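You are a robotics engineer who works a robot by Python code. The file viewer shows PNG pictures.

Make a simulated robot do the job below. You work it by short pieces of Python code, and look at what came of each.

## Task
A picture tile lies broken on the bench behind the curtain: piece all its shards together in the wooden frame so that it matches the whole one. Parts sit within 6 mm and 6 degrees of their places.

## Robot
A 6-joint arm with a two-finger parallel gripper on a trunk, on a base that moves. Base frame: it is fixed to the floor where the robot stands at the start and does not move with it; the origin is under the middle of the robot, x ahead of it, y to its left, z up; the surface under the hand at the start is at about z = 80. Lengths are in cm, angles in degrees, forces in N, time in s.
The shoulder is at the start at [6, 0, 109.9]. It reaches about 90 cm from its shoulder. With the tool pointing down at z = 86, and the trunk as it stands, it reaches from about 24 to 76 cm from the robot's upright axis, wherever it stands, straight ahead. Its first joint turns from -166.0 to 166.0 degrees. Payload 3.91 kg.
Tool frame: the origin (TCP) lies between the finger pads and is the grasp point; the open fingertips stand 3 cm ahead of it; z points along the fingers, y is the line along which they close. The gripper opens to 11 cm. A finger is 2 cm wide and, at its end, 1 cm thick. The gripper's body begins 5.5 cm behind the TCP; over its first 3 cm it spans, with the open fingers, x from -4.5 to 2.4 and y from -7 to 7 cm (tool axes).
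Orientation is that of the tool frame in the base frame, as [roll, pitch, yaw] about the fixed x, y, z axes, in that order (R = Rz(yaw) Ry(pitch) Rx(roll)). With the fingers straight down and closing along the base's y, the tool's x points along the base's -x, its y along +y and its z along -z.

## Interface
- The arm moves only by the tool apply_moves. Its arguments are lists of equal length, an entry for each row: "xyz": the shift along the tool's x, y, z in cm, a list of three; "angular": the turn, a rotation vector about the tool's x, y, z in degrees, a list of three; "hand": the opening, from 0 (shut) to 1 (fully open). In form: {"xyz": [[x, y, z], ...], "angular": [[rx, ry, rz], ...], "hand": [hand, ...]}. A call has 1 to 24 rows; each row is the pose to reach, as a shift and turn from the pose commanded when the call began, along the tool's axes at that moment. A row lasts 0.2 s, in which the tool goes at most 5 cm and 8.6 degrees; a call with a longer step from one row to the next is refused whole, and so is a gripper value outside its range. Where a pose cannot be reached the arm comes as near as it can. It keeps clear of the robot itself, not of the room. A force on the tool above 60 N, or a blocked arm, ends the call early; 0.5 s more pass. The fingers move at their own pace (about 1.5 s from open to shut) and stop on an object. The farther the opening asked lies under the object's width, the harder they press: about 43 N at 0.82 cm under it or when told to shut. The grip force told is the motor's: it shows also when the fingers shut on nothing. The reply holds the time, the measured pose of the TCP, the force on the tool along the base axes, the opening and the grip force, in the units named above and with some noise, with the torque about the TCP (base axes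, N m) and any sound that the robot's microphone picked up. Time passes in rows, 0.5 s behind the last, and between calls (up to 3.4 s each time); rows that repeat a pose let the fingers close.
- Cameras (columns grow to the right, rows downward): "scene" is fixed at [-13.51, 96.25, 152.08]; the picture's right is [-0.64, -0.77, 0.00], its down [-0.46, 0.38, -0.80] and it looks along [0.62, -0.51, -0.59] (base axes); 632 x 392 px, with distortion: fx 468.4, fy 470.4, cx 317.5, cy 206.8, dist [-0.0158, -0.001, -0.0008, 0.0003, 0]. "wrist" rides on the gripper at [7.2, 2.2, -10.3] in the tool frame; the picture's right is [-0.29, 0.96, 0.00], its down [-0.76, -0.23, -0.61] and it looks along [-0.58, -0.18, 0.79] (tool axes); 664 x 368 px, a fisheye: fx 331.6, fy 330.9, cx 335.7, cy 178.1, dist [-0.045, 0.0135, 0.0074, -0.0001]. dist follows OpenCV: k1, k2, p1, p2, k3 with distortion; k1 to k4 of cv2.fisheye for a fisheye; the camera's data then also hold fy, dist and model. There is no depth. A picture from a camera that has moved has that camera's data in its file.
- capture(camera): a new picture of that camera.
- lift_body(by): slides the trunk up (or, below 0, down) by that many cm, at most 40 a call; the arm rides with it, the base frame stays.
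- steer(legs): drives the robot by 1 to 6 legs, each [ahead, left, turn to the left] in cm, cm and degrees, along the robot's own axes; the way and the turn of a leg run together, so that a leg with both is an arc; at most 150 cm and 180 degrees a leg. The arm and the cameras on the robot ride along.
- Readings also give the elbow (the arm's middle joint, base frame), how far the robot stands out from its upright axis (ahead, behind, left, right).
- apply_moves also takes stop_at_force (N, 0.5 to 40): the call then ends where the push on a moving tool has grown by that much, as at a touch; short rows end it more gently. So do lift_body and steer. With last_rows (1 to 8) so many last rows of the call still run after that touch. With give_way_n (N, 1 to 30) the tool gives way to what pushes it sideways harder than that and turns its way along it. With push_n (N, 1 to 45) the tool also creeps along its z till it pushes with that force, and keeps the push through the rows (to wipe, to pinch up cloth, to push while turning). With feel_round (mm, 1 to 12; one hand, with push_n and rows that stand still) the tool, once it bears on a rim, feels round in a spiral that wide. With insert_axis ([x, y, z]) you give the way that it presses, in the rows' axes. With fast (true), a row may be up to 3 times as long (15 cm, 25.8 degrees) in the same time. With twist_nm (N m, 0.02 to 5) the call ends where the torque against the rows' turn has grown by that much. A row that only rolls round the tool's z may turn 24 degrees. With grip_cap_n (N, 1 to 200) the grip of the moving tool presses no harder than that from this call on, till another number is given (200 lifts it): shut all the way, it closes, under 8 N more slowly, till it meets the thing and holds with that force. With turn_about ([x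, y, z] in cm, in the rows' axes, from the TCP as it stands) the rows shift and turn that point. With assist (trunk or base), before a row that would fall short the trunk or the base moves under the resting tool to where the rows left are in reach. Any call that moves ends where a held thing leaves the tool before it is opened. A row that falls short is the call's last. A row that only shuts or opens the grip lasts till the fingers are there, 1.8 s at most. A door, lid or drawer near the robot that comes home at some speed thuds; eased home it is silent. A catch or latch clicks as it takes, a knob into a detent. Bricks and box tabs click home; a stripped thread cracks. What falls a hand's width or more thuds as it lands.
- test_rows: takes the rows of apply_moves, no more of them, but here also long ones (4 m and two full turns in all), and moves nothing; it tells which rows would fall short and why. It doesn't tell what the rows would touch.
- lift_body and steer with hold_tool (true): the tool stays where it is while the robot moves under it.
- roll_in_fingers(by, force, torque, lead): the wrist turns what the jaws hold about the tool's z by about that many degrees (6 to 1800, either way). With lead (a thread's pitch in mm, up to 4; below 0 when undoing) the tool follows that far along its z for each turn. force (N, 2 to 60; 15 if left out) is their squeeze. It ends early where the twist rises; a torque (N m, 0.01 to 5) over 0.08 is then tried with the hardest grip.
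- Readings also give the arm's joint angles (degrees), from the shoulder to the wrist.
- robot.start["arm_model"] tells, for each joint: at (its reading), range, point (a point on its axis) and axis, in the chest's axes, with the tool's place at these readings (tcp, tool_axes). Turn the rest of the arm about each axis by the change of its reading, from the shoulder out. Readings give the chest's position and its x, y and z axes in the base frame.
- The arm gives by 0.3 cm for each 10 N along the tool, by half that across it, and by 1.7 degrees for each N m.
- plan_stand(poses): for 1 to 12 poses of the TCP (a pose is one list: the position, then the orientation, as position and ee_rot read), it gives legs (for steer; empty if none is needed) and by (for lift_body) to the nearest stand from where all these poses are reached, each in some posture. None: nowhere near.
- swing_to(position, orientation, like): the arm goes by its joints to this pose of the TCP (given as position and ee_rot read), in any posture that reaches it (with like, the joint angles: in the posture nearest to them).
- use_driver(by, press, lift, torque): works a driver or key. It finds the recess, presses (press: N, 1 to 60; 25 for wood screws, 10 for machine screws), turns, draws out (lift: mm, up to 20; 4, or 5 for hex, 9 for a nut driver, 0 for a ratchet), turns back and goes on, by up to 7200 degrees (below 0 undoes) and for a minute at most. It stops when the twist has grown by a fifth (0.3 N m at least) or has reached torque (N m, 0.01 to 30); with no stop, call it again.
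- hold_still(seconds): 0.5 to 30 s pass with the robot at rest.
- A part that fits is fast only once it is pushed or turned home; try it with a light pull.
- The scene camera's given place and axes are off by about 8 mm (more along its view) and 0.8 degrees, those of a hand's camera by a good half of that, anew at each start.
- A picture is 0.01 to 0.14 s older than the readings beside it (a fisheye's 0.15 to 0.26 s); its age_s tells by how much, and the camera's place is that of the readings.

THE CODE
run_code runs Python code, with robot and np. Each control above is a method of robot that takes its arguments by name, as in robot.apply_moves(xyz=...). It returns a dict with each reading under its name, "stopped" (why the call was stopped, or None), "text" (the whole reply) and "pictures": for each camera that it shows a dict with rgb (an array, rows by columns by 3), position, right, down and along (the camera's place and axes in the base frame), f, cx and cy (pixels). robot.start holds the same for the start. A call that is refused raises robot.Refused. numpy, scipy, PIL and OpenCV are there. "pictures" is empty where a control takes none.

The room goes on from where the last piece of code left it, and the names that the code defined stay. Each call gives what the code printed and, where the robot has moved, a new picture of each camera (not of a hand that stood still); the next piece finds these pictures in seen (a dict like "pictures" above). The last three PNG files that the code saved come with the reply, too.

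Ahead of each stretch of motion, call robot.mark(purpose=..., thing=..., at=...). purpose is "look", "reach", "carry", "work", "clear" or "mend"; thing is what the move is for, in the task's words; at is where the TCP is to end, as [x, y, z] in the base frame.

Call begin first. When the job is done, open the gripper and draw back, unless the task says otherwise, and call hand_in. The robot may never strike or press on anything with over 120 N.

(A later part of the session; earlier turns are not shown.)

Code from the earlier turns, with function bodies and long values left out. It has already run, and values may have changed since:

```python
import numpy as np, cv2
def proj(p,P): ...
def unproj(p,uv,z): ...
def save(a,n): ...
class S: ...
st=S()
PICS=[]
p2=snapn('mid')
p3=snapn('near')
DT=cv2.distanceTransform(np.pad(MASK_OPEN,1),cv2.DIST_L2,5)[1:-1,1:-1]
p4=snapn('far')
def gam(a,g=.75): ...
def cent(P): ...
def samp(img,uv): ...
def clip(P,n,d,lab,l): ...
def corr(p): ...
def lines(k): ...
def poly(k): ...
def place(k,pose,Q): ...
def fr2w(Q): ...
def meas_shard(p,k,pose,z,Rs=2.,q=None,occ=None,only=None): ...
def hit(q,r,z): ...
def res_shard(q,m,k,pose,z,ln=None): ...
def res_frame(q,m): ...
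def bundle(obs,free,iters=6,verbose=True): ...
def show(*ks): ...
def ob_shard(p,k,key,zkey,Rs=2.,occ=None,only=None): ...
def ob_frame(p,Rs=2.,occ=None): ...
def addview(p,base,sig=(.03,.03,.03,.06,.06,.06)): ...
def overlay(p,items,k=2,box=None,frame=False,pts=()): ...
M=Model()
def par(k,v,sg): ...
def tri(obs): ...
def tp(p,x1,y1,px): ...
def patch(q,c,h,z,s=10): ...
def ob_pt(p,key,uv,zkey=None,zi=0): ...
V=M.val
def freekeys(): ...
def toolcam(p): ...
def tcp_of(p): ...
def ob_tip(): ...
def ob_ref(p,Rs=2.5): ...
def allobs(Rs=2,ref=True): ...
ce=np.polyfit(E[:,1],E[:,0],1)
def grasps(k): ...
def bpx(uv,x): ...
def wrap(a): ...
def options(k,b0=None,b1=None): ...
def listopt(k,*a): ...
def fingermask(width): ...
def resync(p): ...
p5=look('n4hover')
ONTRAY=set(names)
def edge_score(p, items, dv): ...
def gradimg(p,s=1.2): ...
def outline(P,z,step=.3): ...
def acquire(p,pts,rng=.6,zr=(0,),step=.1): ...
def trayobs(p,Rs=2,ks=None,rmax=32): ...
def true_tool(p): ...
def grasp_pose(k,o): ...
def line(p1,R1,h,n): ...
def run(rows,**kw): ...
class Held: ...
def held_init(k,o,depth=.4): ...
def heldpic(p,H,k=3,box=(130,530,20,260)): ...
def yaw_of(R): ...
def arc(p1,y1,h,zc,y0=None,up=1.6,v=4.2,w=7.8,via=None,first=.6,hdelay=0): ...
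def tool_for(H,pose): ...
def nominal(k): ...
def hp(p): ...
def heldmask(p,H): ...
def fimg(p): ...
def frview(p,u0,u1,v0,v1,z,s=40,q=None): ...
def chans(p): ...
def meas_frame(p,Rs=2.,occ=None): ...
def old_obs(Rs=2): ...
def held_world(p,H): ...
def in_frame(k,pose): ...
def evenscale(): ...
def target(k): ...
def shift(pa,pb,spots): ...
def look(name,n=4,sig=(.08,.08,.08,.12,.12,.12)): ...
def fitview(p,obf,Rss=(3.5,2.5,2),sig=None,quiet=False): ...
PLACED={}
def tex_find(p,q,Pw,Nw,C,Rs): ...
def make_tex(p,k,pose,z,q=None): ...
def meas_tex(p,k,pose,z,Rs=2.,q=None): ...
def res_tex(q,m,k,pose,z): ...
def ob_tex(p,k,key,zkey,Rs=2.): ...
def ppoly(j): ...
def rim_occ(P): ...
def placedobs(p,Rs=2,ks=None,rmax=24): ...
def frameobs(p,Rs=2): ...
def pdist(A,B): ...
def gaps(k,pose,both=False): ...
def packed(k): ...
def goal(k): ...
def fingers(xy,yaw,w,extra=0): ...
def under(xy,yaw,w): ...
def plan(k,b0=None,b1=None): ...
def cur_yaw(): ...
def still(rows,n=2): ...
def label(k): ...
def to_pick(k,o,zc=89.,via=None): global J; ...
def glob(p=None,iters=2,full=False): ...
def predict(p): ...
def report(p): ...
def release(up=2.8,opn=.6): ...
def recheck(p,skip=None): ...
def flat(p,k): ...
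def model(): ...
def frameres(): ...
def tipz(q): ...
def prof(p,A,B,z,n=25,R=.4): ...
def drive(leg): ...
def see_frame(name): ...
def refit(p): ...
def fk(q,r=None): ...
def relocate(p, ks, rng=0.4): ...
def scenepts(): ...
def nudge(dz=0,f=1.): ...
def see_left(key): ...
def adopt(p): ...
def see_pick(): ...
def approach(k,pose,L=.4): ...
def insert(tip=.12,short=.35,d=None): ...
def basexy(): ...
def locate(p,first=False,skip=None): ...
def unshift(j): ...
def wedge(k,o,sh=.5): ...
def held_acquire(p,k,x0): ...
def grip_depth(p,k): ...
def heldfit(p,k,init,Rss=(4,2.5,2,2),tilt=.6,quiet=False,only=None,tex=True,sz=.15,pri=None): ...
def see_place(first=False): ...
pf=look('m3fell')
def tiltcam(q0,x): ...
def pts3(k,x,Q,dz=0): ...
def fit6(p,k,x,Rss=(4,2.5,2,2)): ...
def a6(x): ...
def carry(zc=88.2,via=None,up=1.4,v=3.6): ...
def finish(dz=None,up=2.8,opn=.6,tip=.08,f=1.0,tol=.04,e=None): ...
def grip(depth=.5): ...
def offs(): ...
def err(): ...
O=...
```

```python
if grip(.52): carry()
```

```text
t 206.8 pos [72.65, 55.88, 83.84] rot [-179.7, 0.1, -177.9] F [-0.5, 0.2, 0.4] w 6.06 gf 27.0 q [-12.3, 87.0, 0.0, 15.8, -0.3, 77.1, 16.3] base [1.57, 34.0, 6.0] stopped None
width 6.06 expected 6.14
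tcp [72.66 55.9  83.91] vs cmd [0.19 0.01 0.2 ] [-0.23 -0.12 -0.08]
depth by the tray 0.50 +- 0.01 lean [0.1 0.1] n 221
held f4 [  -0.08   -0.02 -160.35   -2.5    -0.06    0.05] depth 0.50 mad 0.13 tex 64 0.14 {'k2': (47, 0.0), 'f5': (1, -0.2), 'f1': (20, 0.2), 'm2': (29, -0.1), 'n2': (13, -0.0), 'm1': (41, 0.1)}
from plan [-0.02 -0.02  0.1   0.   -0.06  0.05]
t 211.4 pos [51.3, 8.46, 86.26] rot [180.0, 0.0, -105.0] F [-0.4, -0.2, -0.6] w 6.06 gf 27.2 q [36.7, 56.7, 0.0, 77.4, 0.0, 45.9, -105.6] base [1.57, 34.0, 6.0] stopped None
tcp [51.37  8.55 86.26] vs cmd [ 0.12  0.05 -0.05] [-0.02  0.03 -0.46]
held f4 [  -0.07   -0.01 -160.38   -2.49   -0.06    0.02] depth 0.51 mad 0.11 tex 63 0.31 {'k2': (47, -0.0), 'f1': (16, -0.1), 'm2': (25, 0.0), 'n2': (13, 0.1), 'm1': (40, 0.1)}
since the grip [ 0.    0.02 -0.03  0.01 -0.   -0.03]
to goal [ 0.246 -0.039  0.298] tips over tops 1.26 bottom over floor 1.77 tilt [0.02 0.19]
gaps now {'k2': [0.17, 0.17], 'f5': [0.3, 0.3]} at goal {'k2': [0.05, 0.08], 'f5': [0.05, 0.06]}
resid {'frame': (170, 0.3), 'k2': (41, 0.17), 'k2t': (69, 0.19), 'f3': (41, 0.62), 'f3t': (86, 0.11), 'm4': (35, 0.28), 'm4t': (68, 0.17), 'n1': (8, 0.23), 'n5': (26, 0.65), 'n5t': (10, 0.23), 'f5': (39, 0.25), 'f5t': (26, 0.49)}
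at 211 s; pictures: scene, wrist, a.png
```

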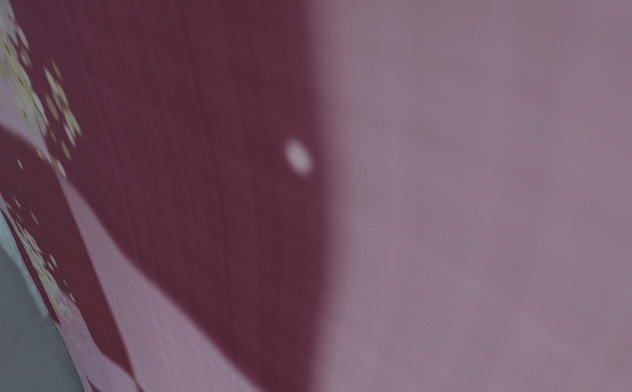

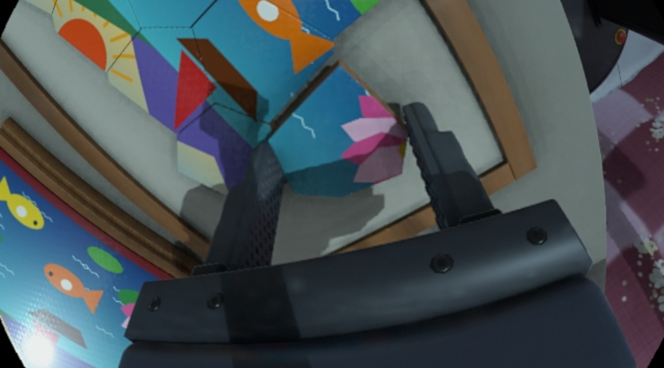

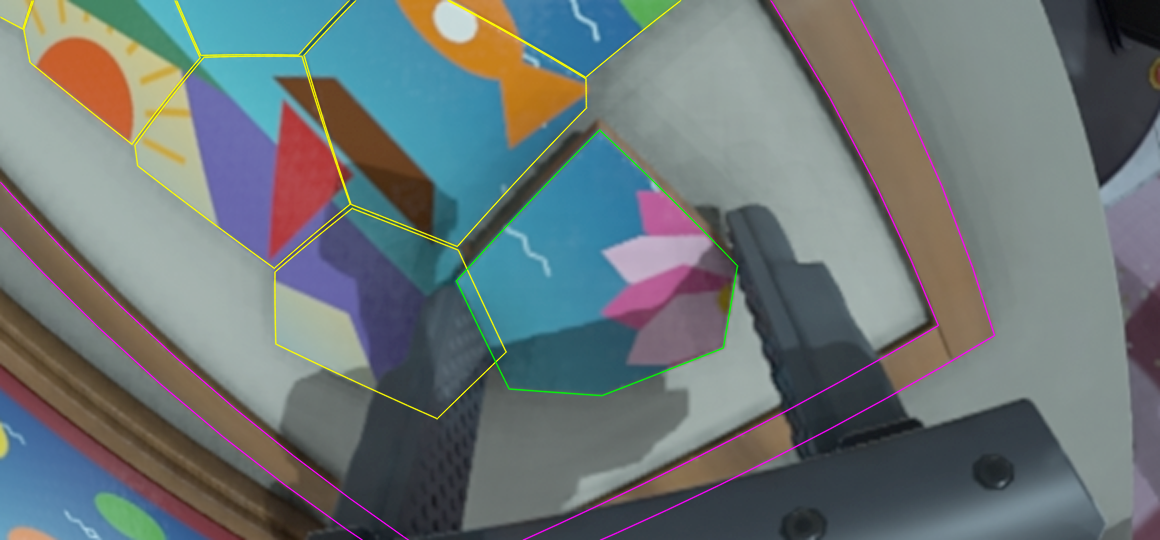

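```python
insert(tip=.15,short=.3)
```

```text
approach [-0.28  0.28] clear 0.39 under [[], ['f5']] {'f5'} z 85.15
t 213.0 pos [51.39, 8.63, 85.33] rot [179.9, 0.0, -104.6] F [0.4, -0.3, -1.8] w 6.06 gf 26.8 q [36.5, 57.9, 0.0, 77.3, 0.0, 44.9, -106.0] base [1.57, 34.0, 6.0] stopped None
tcp [51.4   8.64 85.27] vs cmd [-0.07  0.34  0.12] [-0.02  0.1  -0.17]
shifted n5 [-0.006  0.036 -0.058]
to goal [ 0.159 -0.267 -0.152] tips over tops 0.21 bottom over floor 0.72 tilt [-0.02  0.27]
gaps now {'k2': [0.34, 0.38], 'f5': [0.27, 0.29]} at goal {'k2': [0.05, 0.08], 'f5': [0.05, 0.06]}
resid {'frame': (158, 0.28), 'k2': (52, 0.16), 'k2t': (68, 0.19), 'f3': (42, 0.56), 'f3t': (86, 0.11), 'm4': (37, 0.19), 'm4t': (65, 0.12), 'n5': (27, 0.11), 'n5t': (9, 0.31), 'f5': (43, 0.29), 'f5t': (28, 0.48)}
came out [-0.069  0.184  0.062]
at 213 s; pictures: scene, wrist, a.png
```

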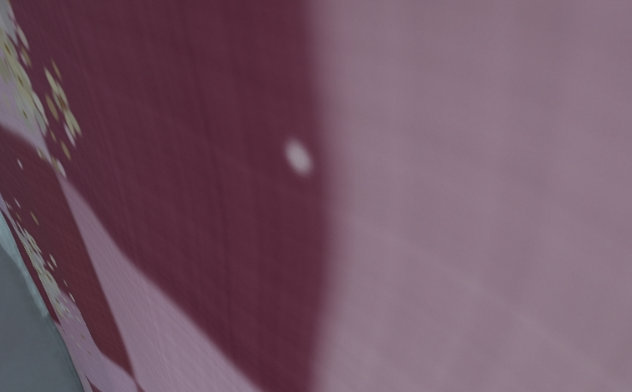

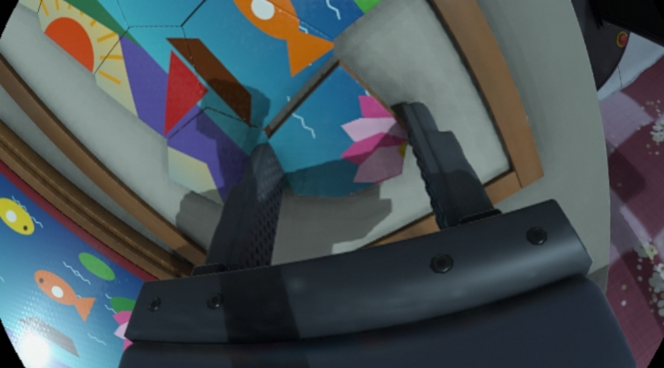

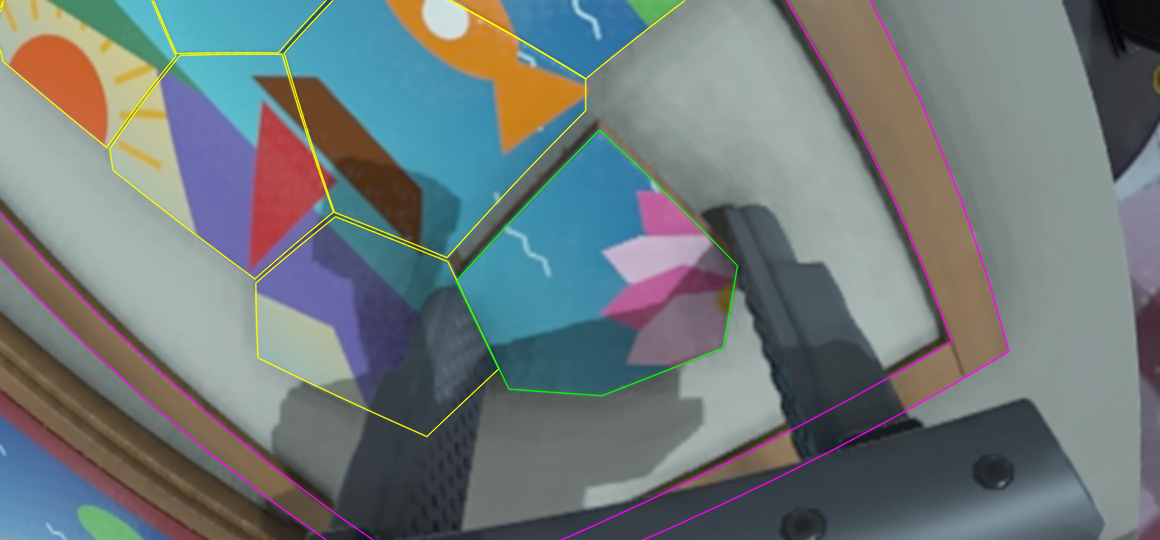

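```python
def tips(): return st.p[2]-3-V['zs'][0]
def close_in(nxt=None,tip=.1):
    e=err()
    if np.hypot(*e[:2])>.12:
        us=set(sum(under(st.p[:2]+e[:2],st.yt,J.o['w']),[]));dz=tip-tips() if us-{'rim'} else 0
        nudge(dz=dz if abs(dz)>.04 else 0);e=err()
    if np.hypot(*e[:2])<=.12 and st.last['stopped'] is None:
        finish()
        if J.k in PLACED and nxt: return plan(nxt)
O=close_in('m1')
```

```text
nudge [ 0.159 -0.267 -0.152]
t 214.0 pos [51.7, 8.23, 85.22] rot [179.9, 0.0, -104.6] F [0.1, -0.2, -0.5] w 6.06 gf 26.5 q [36.6, 58.3, 0.0, 76.5, 0.0, 45.3, -106.1] base [1.57, 34.0, 6.0] stopped None
tcp [51.71  8.2  85.24] vs cmd [ 0.15 -0.01  0.14] [0.05 0.04 0.13]
shifted f5 [ 0.053 -0.004  0.119]
to goal [-0.046 -0.126 -0.155] tips over tops 0.10 bottom over floor 0.61 tilt [0.02 0.28]
gaps now {'k2': [0.14, 0.18], 'f5': [0.06, 0.07]} at goal {'k2': [0.04, 0.07], 'f5': [0.08, 0.08]}
resid {'frame': (159, 0.28), 'k2t': (68, 0.18), 'f3': (44, 0.55), 'f3t': (86, 0.09), 'm4': (37, 0.19), 'm4t': (64, 0.12), 'n5': (27, 0.21), 'n5t': (9, 0.4), 'f5': (41, 0.4), 'f5t': (25, 0.29)}
came out [0.076 0.126 0.003]
at 214 s; pictures: scene, wrist, a.png
```

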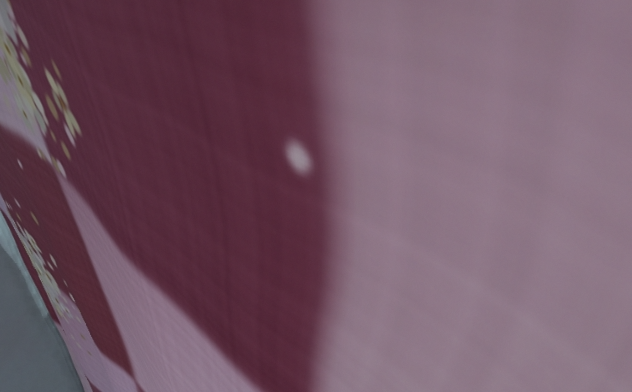

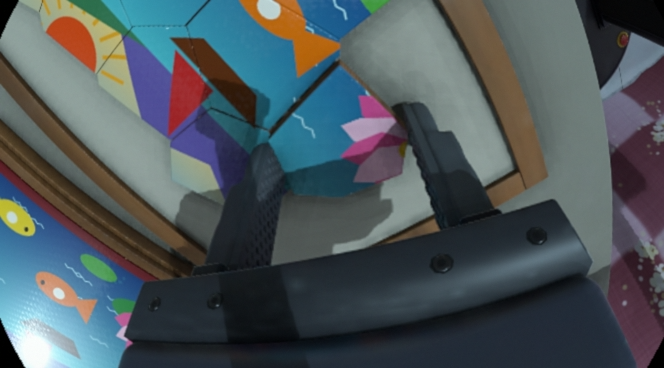

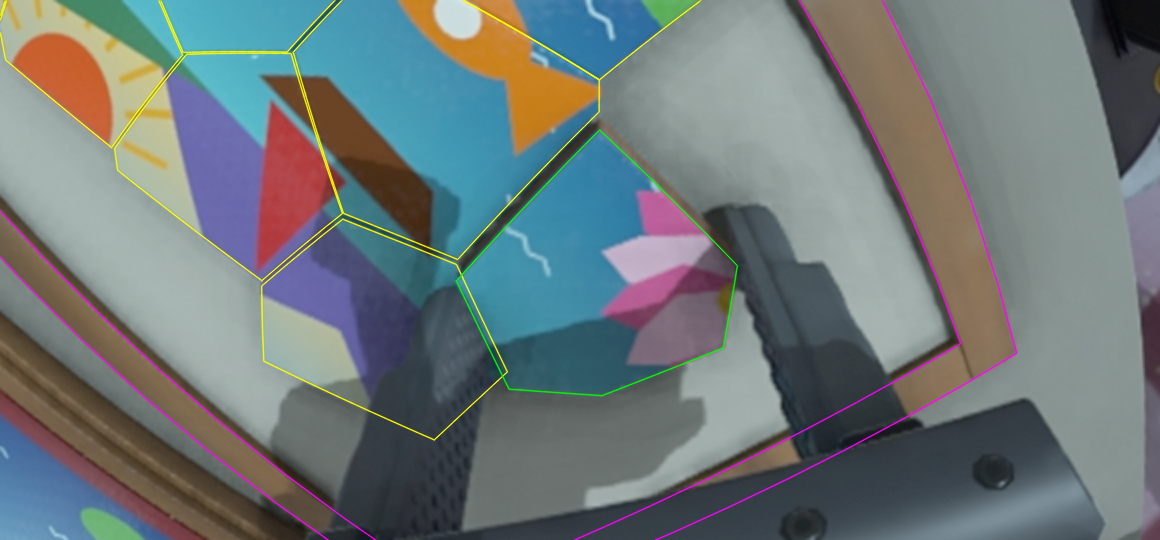

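```python
finish()
if 'f4' in PLACED: O=plan('m1')
```

```text
last step [-0.046 -0.126  0.   ] dz 0.00 {'f5'}
t 214.6 pos [51.65, 8.25, 85.1] rot [179.9, 0.0, -104.6] F [0.3, 0.9, -1.1] w 6.06 gf 26.5 q [36.7, 58.5, 0.0, 76.3, 0.0, 45.3, -106.2] base [1.57, 34.0, 6.0] stopped None
t 216.6 pos [51.52, 8.28, 87.94] rot [179.8, 0.0, -104.6] F [0.0, -0.6, -1.0] w 6.67 gf 0.0 q [36.8, 55.2, 0.0, 76.7, 0.0, 48.2, -106.2] base [1.57, 34.0, 6.0] stopped None
tcp [51.6  8.2 87.9] vs cmd [ 0.02 -0.01 -0.  ] [0.04 0.13 0.05]
shifted f5 [ 0.033 -0.027  0.176]
from release [ 0.047 -0.04   0.326] gaps {'k2': [-0.03, 0.04], 'f5': [0.06, 0.07]} off place [ 0.09 -0.06  0.46]
flat? f4 height 0.12 lean [-0.3  0.5] n 155 mad 0.14
resid {'frame': (191, 0.29), 'k2t': (67, 0.26), 'f3': (39, 0.56), 'f3t': (86, 0.08), 'm4': (34, 0.12), 'm4t': (53, 0.15), 'n5': (19, 0.24), 'n5t': (6, 0.36), 'f5': (40, 0.42), 'f5t': (34, 0.28), 'f4': (92, 0.19), 'f4t': (61, 0.19)}
0 n2 cost 0.61 w 5.2 off -0.0 al 5 yaw -59 -> 6 q6 106 -> -41 r 59.2 48.3 turn 135+65 clear 2.9 [[], ['n5']]
1 n2 cost 0.61 w 5.2 off -0.0 al 5 yaw 121 -> -174 q6 -74 -> 139 r 59.2 48.3 turn 45+295 clear 2.9 [['n5'], []]
2 n5 cost 0.63 w 5.2 off -0.0 al 5 yaw 126 -> -169 q6 -79 -> 134 r 59.3 48.2 turn 50+295 clear 2.8 [['n5'], []]
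3 n5 cost 0.63 w 5.2 off -0.0 al 5 yaw -54 -> 11 q6 101 -> -46 r 59.3 48.2 turn 130+65 clear 2.8 [[], ['n5']]
4 B cost 0.96 w 4.6 off 0.0 al 8 yaw 30 -> 95 q6 17 -> -130 r 59.1 48.4 turn 45+65 clear 2.1 [['rim'], ['f4']]
5 B cost 0.96 w 4.6 off 0.0 al 8 yaw 210 -> -85 q6 -163 -> 50 r 59.1 48.4 turn 135+295 clear 2.1 [['f4'], ['rim']]
6 f4 cost 0.96 w 4.6 off 0.0 al 8 yaw 218 -> -76 q6 -171 -> 41 r 59.2 48.2 turn 143+295 clear 2.4 [['f4'], ['rim']]
7 f4 cost 0.96 w 4.6 off 0.0 al 8 yaw 38 -> 104 q6 9 -> -139 r 59.2 48.2 turn 37+65 clear 2.4 [['rim'], ['f4']]
approach (array([-0.28284271,  0.28284271]), np.float64(0.29360818817791223))
at 217 s; pictures: scene, wrist, a.png, b.png
```

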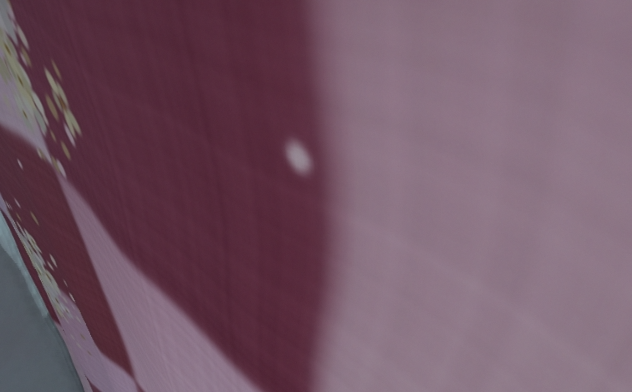

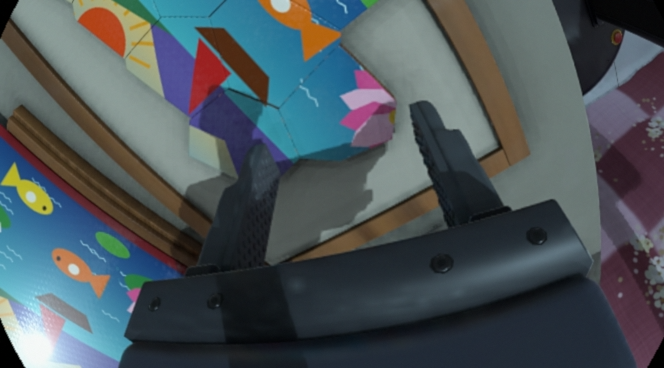

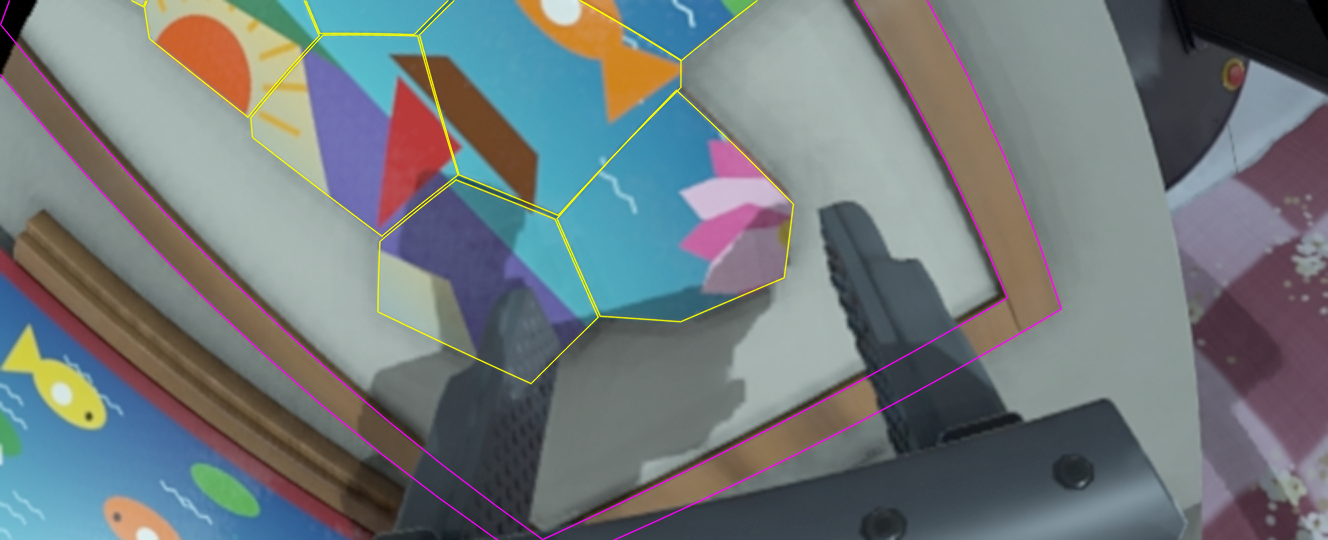

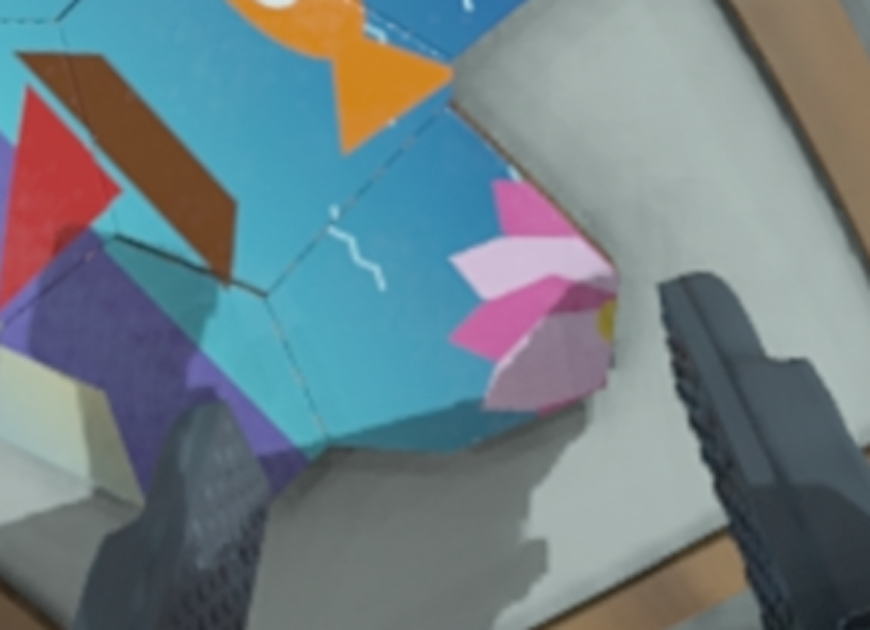

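```python
def curt(p,y0,s=6):
    X=np.arange(10,85,1/s);Z=np.arange(112,20,-1/s);P=np.stack([X[None]+0*Z[:,None],y0+.112*(X[None]-40)+0*Z[:,None],Z[:,None]+0*X[None]],-1);q=corr(p);uv=proj(q,P)
    ok=(uv[...,0]>2)&(uv[...,0]<661)&(uv[...,1]>2)&(uv[...,1]<365)&(samp(p.get('dt',DT),uv)>3)
    t=(80.5-q['position'][2])/(P[...,2]-q['position'][2]);Hh=q['position']+(P-q['position'])*t[...,None]
    ok&=(P[...,2]>80.5)|(Hh[...,1]>86+.112*(Hh[...,0]-40))|(Hh[...,0]<np.polyval(ce,Hh[...,1])-.5)
    return samp(p['rgb'],uv),ok
byname=lambda n:[p for p in PICS if p['name'].startswith(n)][-1]
A=[p3,p4,byname('n1hover'),p5,byname('n5over')]
for y0 in range(86,104,2):
    out=[]
    I=[curt(p,y0,3) for p in A]
    for i,j in((0,1),(0,2),(1,2),(0,3),(3,4)):
        m=I[i][1]&I[j][1];f=lambda a:(lambda l:cv2.GaussianBlur(l,(0,0),1)-cv2.GaussianBlur(l,(0,0),6))(np.log(a[...,1].astype(np.float32)+5)-np.log(a[...,0].astype(np.float32)+5))
        m=cv2.erode(m.astype(np.uint8),np.ones((9,9)))>0
        out.append(round(float(np.corrcoef(f(I[i][0])[m],f(I[j][0])[m])[0,1]),2) if m.sum()>200 else None)
    print(y0,out)
save(np.hstack([gam(a*m[...,None],.6) for a,m in(curt(p,95,4) for p in A[:4])]),'a.png')
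```

```text
86 [None, None, None, None, None]
88 [None, None, None, None, None]
90 [None, None, None, None, None]
92 [None, 0.9, None, None, None]
94 [None, 0.82, None, None, None]
96 [None, 0.78, 0.16, None, None]
98 [None, 0.75, 0.06, None, None]
100 [None, 0.7, 0.31, None, None]
102 [None, 0.64, 0.14, None, None]
at 217 s; pictures: a.png
```

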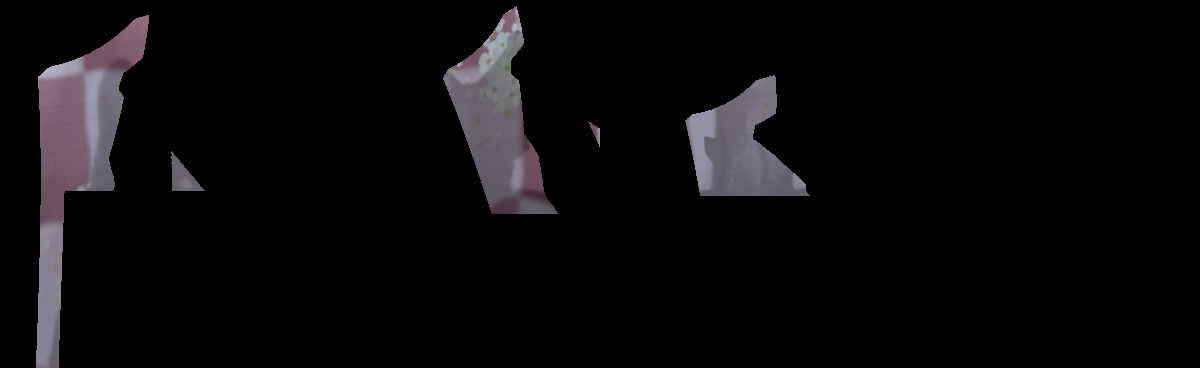

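```python
for z in(0,3,8):
    print(z,'p5',unproj(corr(p5),np.array([[510,91.],[600,71],[645,58]]),z)[:,:2].round(1).tolist(),'fell',unproj(corr(pf),np.array([[97,170.],[107,211],[70,272]]),z)[:,:2].round(1).tolist(),'p2',unproj(corr(p2),np.array([[518,5.]]),z)[:,:2].round(1).tolist(),'p3',unproj(corr(p3),np.array([[433,10.]]),z)[:,:2].round(1).tolist())
print(unproj(corr(p4),np.array([[483,60.],[445,192],[455,60]]),80.2).round(1))
```

```text
0 p5 [[-13.8, 89.1], [-57.7, 81.7], [-86.7, 75.0]] fell [[-63.0, 82.1], [-89.4, 75.0], [-193.3, 112.8]] p2 [[18.8, 93.8]] p3 [[19.4, 98.4]]
3 p5 [[-12.1, 87.6], [-54.7, 80.5], [-82.8, 74.0]] fell [[-59.4, 80.4], [-85.0, 73.4], [-185.7, 110.1]] p2 [[19.3, 92.1]] p3 [[19.7, 97.5]]
8 p5 [[-9.3, 85.2], [-49.6, 78.5], [-76.2, 72.3]] fell [[-53.4, 77.4], [-77.7, 70.8], [-173.2, 105.6]] p2 [[20.1, 89.2]] p3 [[20.2, 96.1]]
[[58.5 90.  80.2]
 [79.8 90.5 80.2]
 [58.9 86.9 80.2]]
at 217 s; pictures: none, as the robot has not moved
```

```python
def wedge(k,o,sh=.4):
    P=poly(k);N,D=lines(k);i=o['e'];j=np.argmin(N@N[i]);n=N[i]-N[j];n/=np.linalg.norm(n);t=np.array([-n[1],n[0]]);best=None
    for sg in(1,-1):
        s=o['pt']@t+sg*sh;Q,l=clip(P,t,s+1,list(range(len(P))),-1);Q,l=clip(Q,-t,-(s-1),l,-1);h=Q@n;w=h.max()-h.min()
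        if best is None or w<best[0]: best=(w,s,(h.max()+h.min())/2)
    w,s,m=best;da=wrap(np.degrees(np.arctan2(n[1],n[0])-np.arctan2(N[i][1],N[i][0])))
    o=dict(o,w=w,pt=t*s+n*m,ya=o['ya']+da,y0=o['y0']+da,y1=o['y1']+da);o['a']=place(k,V[('tray',k)],o['pt']);o['b']=fr2w(o['pt'])
    cl=min([pdist(F,place(j_,V[('tray',j_)],poly(j_))) for j_ in ONTRAY if j_!=k for F in fingers(o['a'],o['y0'],w+1.0)]+[9])
    print('w %.2f'%w,'turn %.1f'%da,'r',np.linalg.norm(o['a']-basexy()).round(1),np.linalg.norm(o['b']-basexy()).round(1),'clear %.1f'%cl,'spans',[(P[[e,(e+1)%len(P)]]@t-s).round(1).tolist() for e in(i,j)],'com %.1f'%(cent(P)@t-s));return o
o=wedge('m1',O[3],.35)
to_pick('m1',o,zc=88.5)
```

```text
w 5.16 turn -2.5 r 59.2 48.5 clear 2.7 spans [[-2.6, 1.7], [1.7, -2.3]] com -0.3
t 221.8 pos [48.02, 77.51, 86.23] rot [179.8, 0.2, 123.2] F [0.2, -0.6, -0.1] w 6.24 gf 0.0 q [-40.8, 66.2, 0.0, 56.1, -0.2, 57.5, 103.8] base [1.57, 34.0, 6.0] stopped None
tcp [48.08 77.48 86.21] vs cmd [-0.02  0.14  0.01] [-0.04 -0.24  0.11]
shard moved in model [ 0.002  0.003 -0.089] edgels 77 view [-0.17  0.05 -0.03  0.04 -0.07 -0.18] resid {'f1': 0.15, 'k1': 0.09, 'm1': 0.27, 'm2': 0.12, 'n2': 0.17}
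to go [0.21 0.01] -0.17 z 86.15
at 222 s; pictures: scene, wrist, a.png
```

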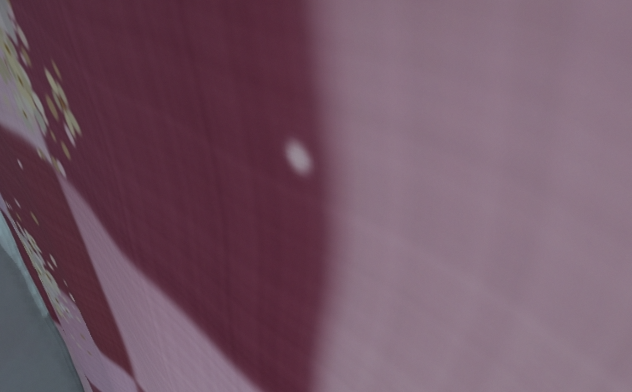

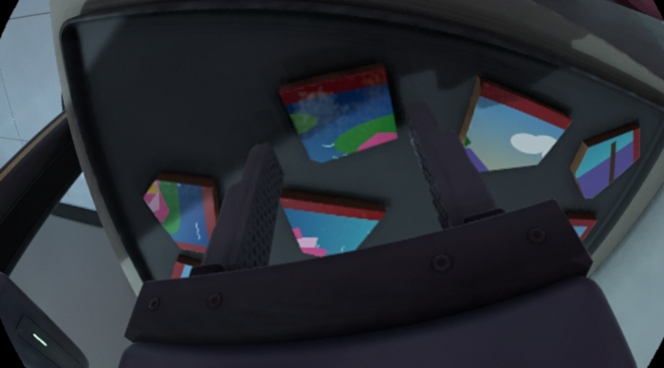

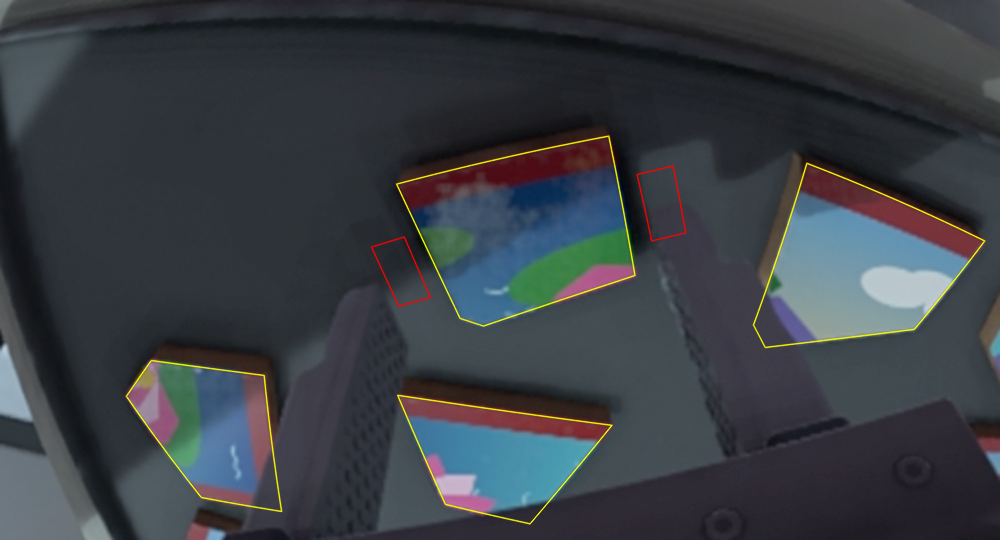

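```python
if grip(.5): carry(via=[-4.5,0])
```

```text
t 224.1 pos [48.22, 77.47, 84.05] rot [179.6, 0.1, 123.2] F [0.1, -0.7, 0.1] w 5.01 gf 25.2 q [-40.6, 68.7, 0.0, 55.4, -0.3, 55.4, 103.5] base [1.57, 34.0, 6.0] stopped None
width 5.01 expected 5.16
tcp [48.31 77.4  83.99] vs cmd [0.21 0.06 0.26] [ 0.12 -0.26  0.24]
depth by the tray 0.40 +- 0.02 lean [-0.25  0.05] n 377
held m1 [ -0.67   0.02 -93.06  -2.6   -0.24   0.08] depth 0.40 mad 0.26 tex 56 0.13 {'B': (7, -0.3), 'n5': (4, -0.4), 'k2': (4, -0.1), 'f4': (42, -0.0)}
from plan [-0.24 -0.05  0.07 -0.   -0.24  0.08]
t 230.6 pos [47.19, 6.82, 86.5] rot [179.8, 0.1, -171.7] F [-0.4, -0.7, 0.0] w 5.01 gf 25.8 q [40.9, 53.8, 0.0, 83.4, 0.1, 42.7, -43.2] base [1.57, 34.0, 6.0] stopped None
tcp [47.21  6.82 86.51] vs cmd [0.04 0.02 0.21] [ 0.13 -0.06  0.09]
held m1 [ -0.62   0.03 -93.14  -2.64  -0.26   0.3 ] depth 0.36 mad 0.28 tex 58 0.25 {'B': (56, -0.2), 'n5': (12, -0.3), 'k2': (4, -0.1), 'f4': (42, -0.1), 'n2': (10, -0.1)}
since the grip [ 0.04  0.   -0.08 -0.05 -0.01  0.22]
to goal [ 0.169 -0.126 -0.15 ] tips over tops 1.44 bottom over floor 1.80 tilt [0.16 0.03]
gaps now {'B': [0.04, 0.05], 'n5': [0.18, 0.22], 'k2': [0.24, 0.25], 'f4': [0.25, 0.22]} at goal {'B': [0.2, 0.2], 'n5': [0.03, 0.06], 'k2': [0.04, 0.04], 'f4': [0.12, 0.08]}
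resid {'frame': (107, 0.15), 'n4t': (49, 0.31), 'k2t': (30, 0.27), 'm4t': (10, 0.05), 'k3t': (98, 0.16), 'n5t': (53, 0.15), 'm3t': (103, 0.14), 'm5t': (53, 0.06), 'f5t': (20, 0.17), 'f4': (8, 0.07), 'f4t': (36, 0.14)}
at 231 s; pictures: scene, wrist, a.png
```

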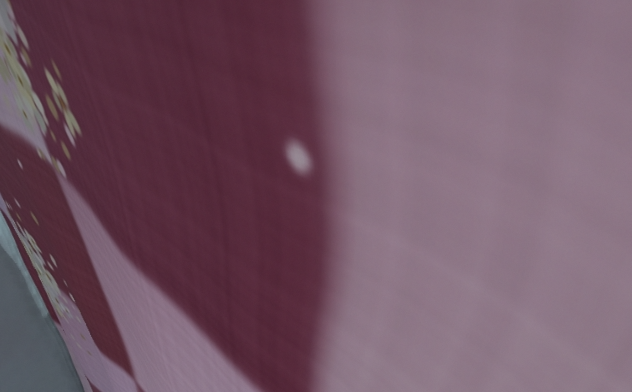

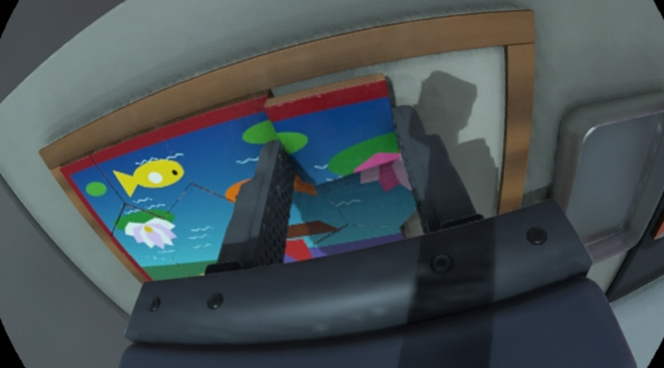

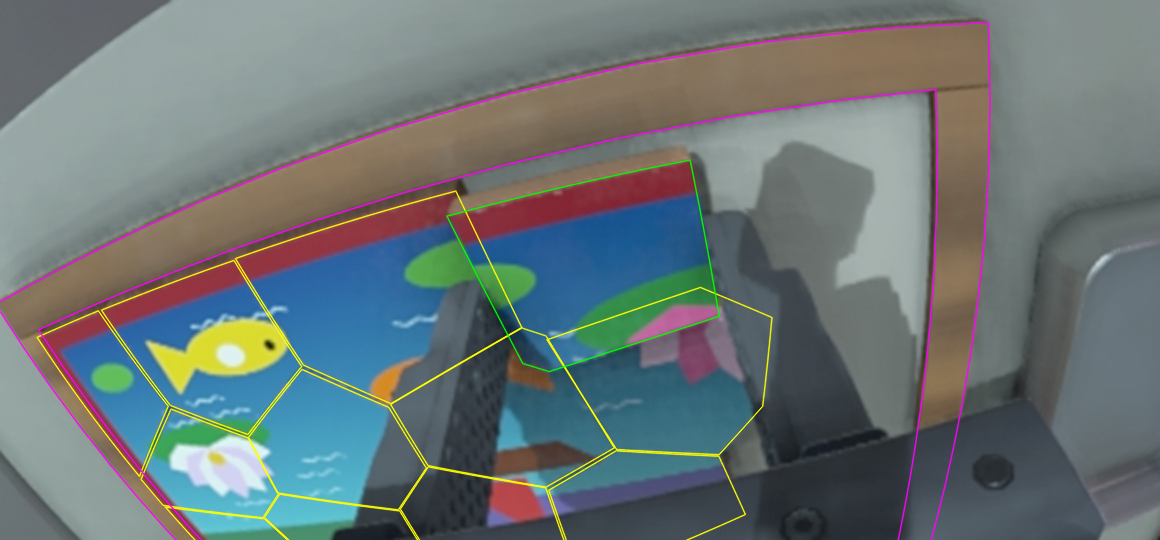

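```python
import inspect
k=J.k;print(k,J.H.x.round(2),J.o['w'],J.o['al'],M.lab[k])
g=goal(k);print(g.round(2),err().round(2),approach(k,g));print(gaps(k,g))
print(place(k,g,poly(k)).round(2))
print(PLACED,ONTRAY)
print(V['zs'],V['fz'])
report(J.p)
```

```text
m1 [ -0.62   0.03 -93.14  -2.64  -0.26   0.3 ] 5.158569479340543 5.088698921143643 ['B', 'n5', 'k2', 'f4', 'n2']
[ 46.83   6.48 -84.91] [ 0.17 -0.13 -0.15] (array([-0.3236068,  0.2351141]), np.float64(0.3261152373792111))
{'B': array([0.20369019, 0.20323603]), 'n5': array([0.03479789, 0.06328295]), 'k2': array([0.03638253, 0.04083531]), 'f4': array([0.12066114, 0.08159963])}
[[44.57  8.74]
 [45.04  3.47]
 [49.26  4.27]
 [49.61  4.86]
 [48.58  9.14]]
{'n4': ('pl', 'n4', 4), 'k2': ('pl', 'k2', 3), 'f3': ('pl', 'f3', 2), 'm4': ('pl', 'm4', 1), 'k3': ('pl', 'k3', 2), 'n1': ('pl', 'n1', 1), 'n5': ('pl', 'n5', 1), 'm3': ('pl', 'm3', 1), 'm5': ('pl', 'm5', 0), 'f5': ('pl', 'f5', 2), 'f4': ('pl', 'f4', 0)} {'n3', 'k1', 'k4', 'm2', 'n2', 'k5', 'f2', 'f1'}
[82.00155934] [81.2        81.59555872]
to goal [ 0.169 -0.126 -0.15 ] tips over tops 1.44 bottom over floor 1.80 tilt [0.16 0.03]
gaps now {'B': [0.04, 0.05], 'n5': [0.18, 0.22], 'k2': [0.24, 0.25], 'f4': [0.25, 0.22]} at goal {'B': [0.2, 0.2], 'n5': [0.03, 0.06], 'k2': [0.04, 0.04], 'f4': [0.12, 0.08]}
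resid {'frame': (107, 0.15), 'n4t': (49, 0.31), 'k2t': (30, 0.27), 'm4t': (10, 0.05), 'k3t': (98, 0.16), 'n5t': (53, 0.15), 'm3t': (103, 0.14), 'm5t': (53, 0.06), 'f5t': (20, 0.17), 'f4': (8, 0.07), 'f4t': (36, 0.14)}
at 231 s; pictures: a.png
```

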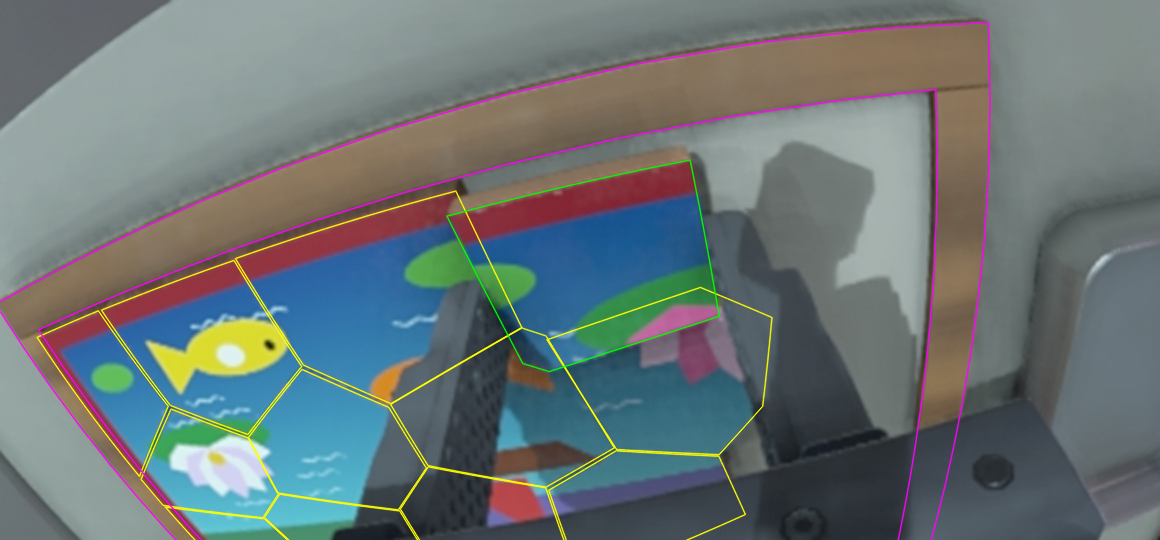

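```python
robot.mark(purpose='carry',thing=label('m1'),at=[47.4,6.5,85.1])
insert(tip=.18,short=.3,d=[-.27,.27])
```

```text
approach [-0.27  0.27] clear 0.33 under [[], ['n5']] {'n5'} z 85.18
t 232.2 pos [47.42, 6.76, 85.15] rot [179.8, 0.1, -171.7] F [-0.1, -0.4, -0.3] w 5.01 gf 25.8 q [40.7, 55.6, 0.0, 83.0, 0.1, 41.4, -43.0] base [1.57, 34.0, 6.0] stopped None
tcp [47.47  6.72 85.16] vs cmd [ 0.1   0.11 -0.02] [ 0.05 -0.06  0.22]
to goal [-0.004 -0.215 -0.147] tips over tops 0.11 bottom over floor 0.47 tilt [0.15 0.03]
gaps now {'B': [0.22, 0.23], 'n5': [0.24, 0.28], 'k2': [0.14, 0.15], 'f4': [0.06, 0.03]} at goal {'B': [0.2, 0.2], 'n5': [0.03, 0.06], 'k2': [0.04, 0.04], 'f4': [0.12, 0.08]}
resid {'frame': (114, 0.17), 'n4t': (49, 0.33), 'k2t': (31, 0.27), 'k3t': (97, 0.13), 'n5t': (57, 0.16), 'm3t': (104, 0.13), 'm5t': (53, 0.06), 'f4t': (49, 0.21)}
came out [ 0.085  0.134 -0.069]
at 232 s; pictures: scene, wrist, a.png
```

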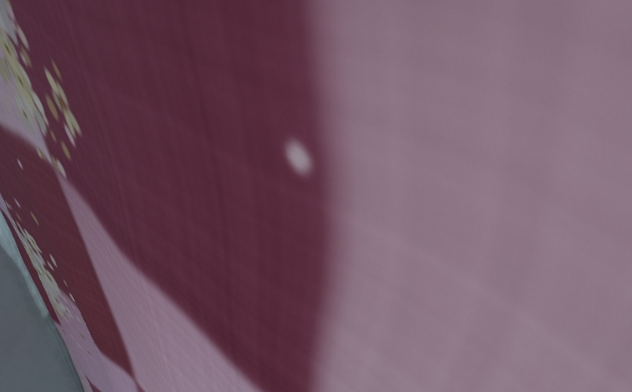

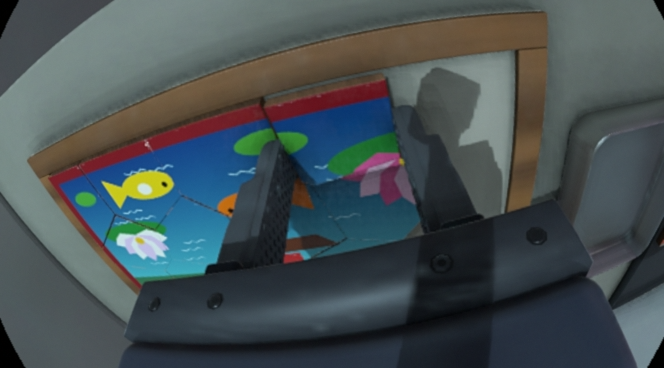

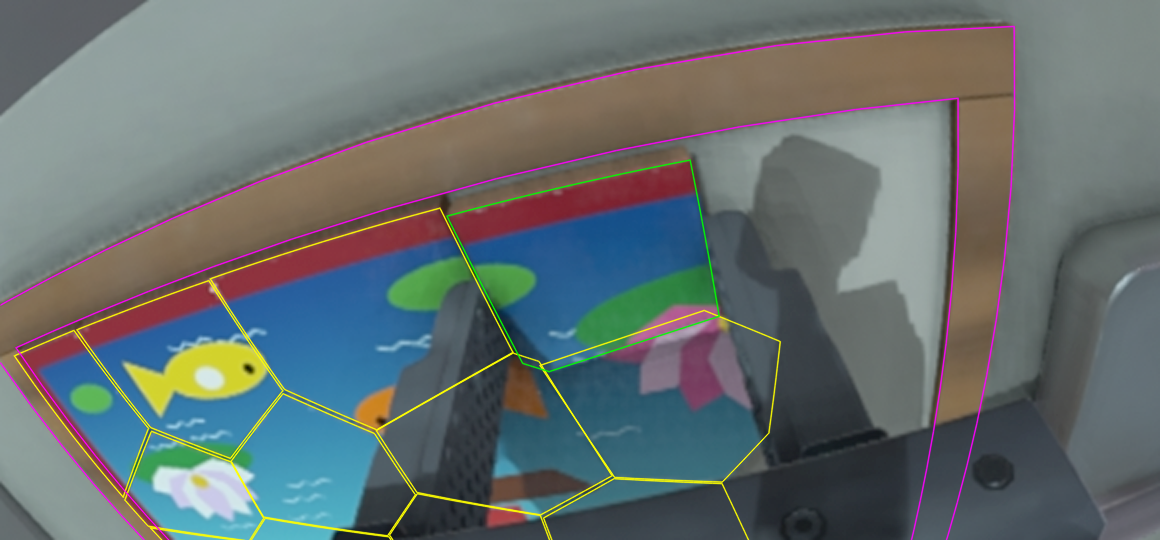

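```python
O=close_in('k5')
```

```text
nudge [-0.004 -0.215  0.   ]
t 233.2 pos [47.42, 6.63, 85.28] rot [179.8, 0.1, -171.7] F [-0.1, 0.7, -0.2] w 5.01 gf 25.6 q [41.0, 55.7, 0.0, 82.7, 0.1, 41.5, -43.3] base [1.57, 34.0, 6.0] stopped None
tcp [47.46  6.63 85.24] vs cmd [0.01 0.09 0.13] [ 0.11 -0.04  0.18]
to goal [-0.01   0.007 -0.145] tips over tops 0.06 bottom over floor 0.42 tilt [0.18 0.07]
gaps now {'B': [0.21, 0.22], 'n5': [0.02, 0.05], 'k2': [0.02, 0.03], 'f4': [0.11, 0.08]} at goal {'B': [0.2, 0.2], 'n5': [0.04, 0.06], 'k2': [0.03, 0.04], 'f4': [0.12, 0.08]}
resid {'frame': (115, 0.18), 'n4t': (48, 0.27), 'k2t': (34, 0.3), 'k3t': (96, 0.15), 'n5t': (53, 0.16), 'm3t': (104, 0.11), 'm5t': (53, 0.07), 'f4t': (48, 0.14)}
came out [ 0.012 -0.009 -0.046]
last step [0. 0. 0.] dz 0.00 {'n5'}
t 235.0 pos [47.27, 6.53, 88.09] rot [179.8, 0.0, -171.7] F [0.4, 0.1, 0.1] w 5.6 gf 0.1 q [40.9, 52.2, 0.0, 83.1, 0.1, 44.7, -43.2] base [1.57, 34.0, 6.0] stopped None
tcp [47.35  6.56 88.1 ] vs cmd [-0.11  0.03  0.23] [0.03 0.08 0.12]
from release [-0.082 -0.011 -0.189] gaps {'B': [0.13, 0.13], 'n5': [0.03, 0.05], 'k2': [0.09, 0.09], 'f4': [0.2, 0.16]} off place [ 0.01  0.03 -0.04]
flat? m1 height 0.15 lean [-1.7  0.9] n 85 mad 0.19
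resid {'frame': (83, 0.12), 'n4t': (50, 0.34), 'k2t': (43, 0.3), 'f3t': (19, 0.11), 'm4t': (12, 0.07), 'k3t': (98, 0.14), 'n5t': (62, 0.14), 'm3t': (103, 0.14), 'm5t': (53, 0.06), 'f5': (10, 0.08), 'f5t': (20, 0.22), 'f4': (15, 0.05), 'f4t': (59, 0.14), 'm1': (25, 0.5), 'm1t': (57, 0.26)}
0 m4 cost 1.06 w 5.3 off -0.0 al 9 yaw 187 -> 105 q6 -175 -> -139 r 57.6 67.1 turn 178+82 clear 1.7 [['m4'], ['rim']]
1 m4 cost 1.06 w 5.3 off -0.0 al 9 yaw 7 -> -75 q6 5 -> 41 r 57.6 67.1 turn 2+82 clear 1.7 [['rim'], ['m4']]
2 T cost 1.07 w 5.3 off -0.0 al 9 yaw -3 -> -85 q6 14 -> 51 r 57.6 66.9 turn 11+82 clear 1.8 [['rim'], ['m4']]
3 T cost 1.07 w 5.3 off -0.0 al 9 yaw 177 -> 95 q6 -166 -> -129 r 57.6 66.9 turn 169+82 clear 1.8 [['m4'], ['rim']]
4 n3 cost 1.24 w 5.6 off 0.0 al 11 yaw 98 -> 16 q6 -86 -> -50 r 57.8 67.2 turn 90+82 clear 4.8 [[], []]
5 n3 cost 1.24 w 5.6 off 0.0 al 11 yaw -82 -> -164 q6 94 -> 130 r 57.8 67.2 turn 90+82 clear 4.8 [[], []]
6 f2 cost 1.24 w 5.6 off 0.0 al 11 yaw -94 -> -176 q6 105 -> 142 r 57.6 67.0 turn 102+82 clear 3.9 [[], []]
7 f2 cost 1.24 w 5.6 off 0.0 al 11 yaw 86 -> 4 q6 -75 -> -38 r 57.6 67.0 turn 78+82 clear 3.9 [[], []]
approach (array([ 0.39780876, -0.04181139]), np.float64(0.42288974118185507))
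at 235 s; pictures: scene, wrist, a.png, b.png
```

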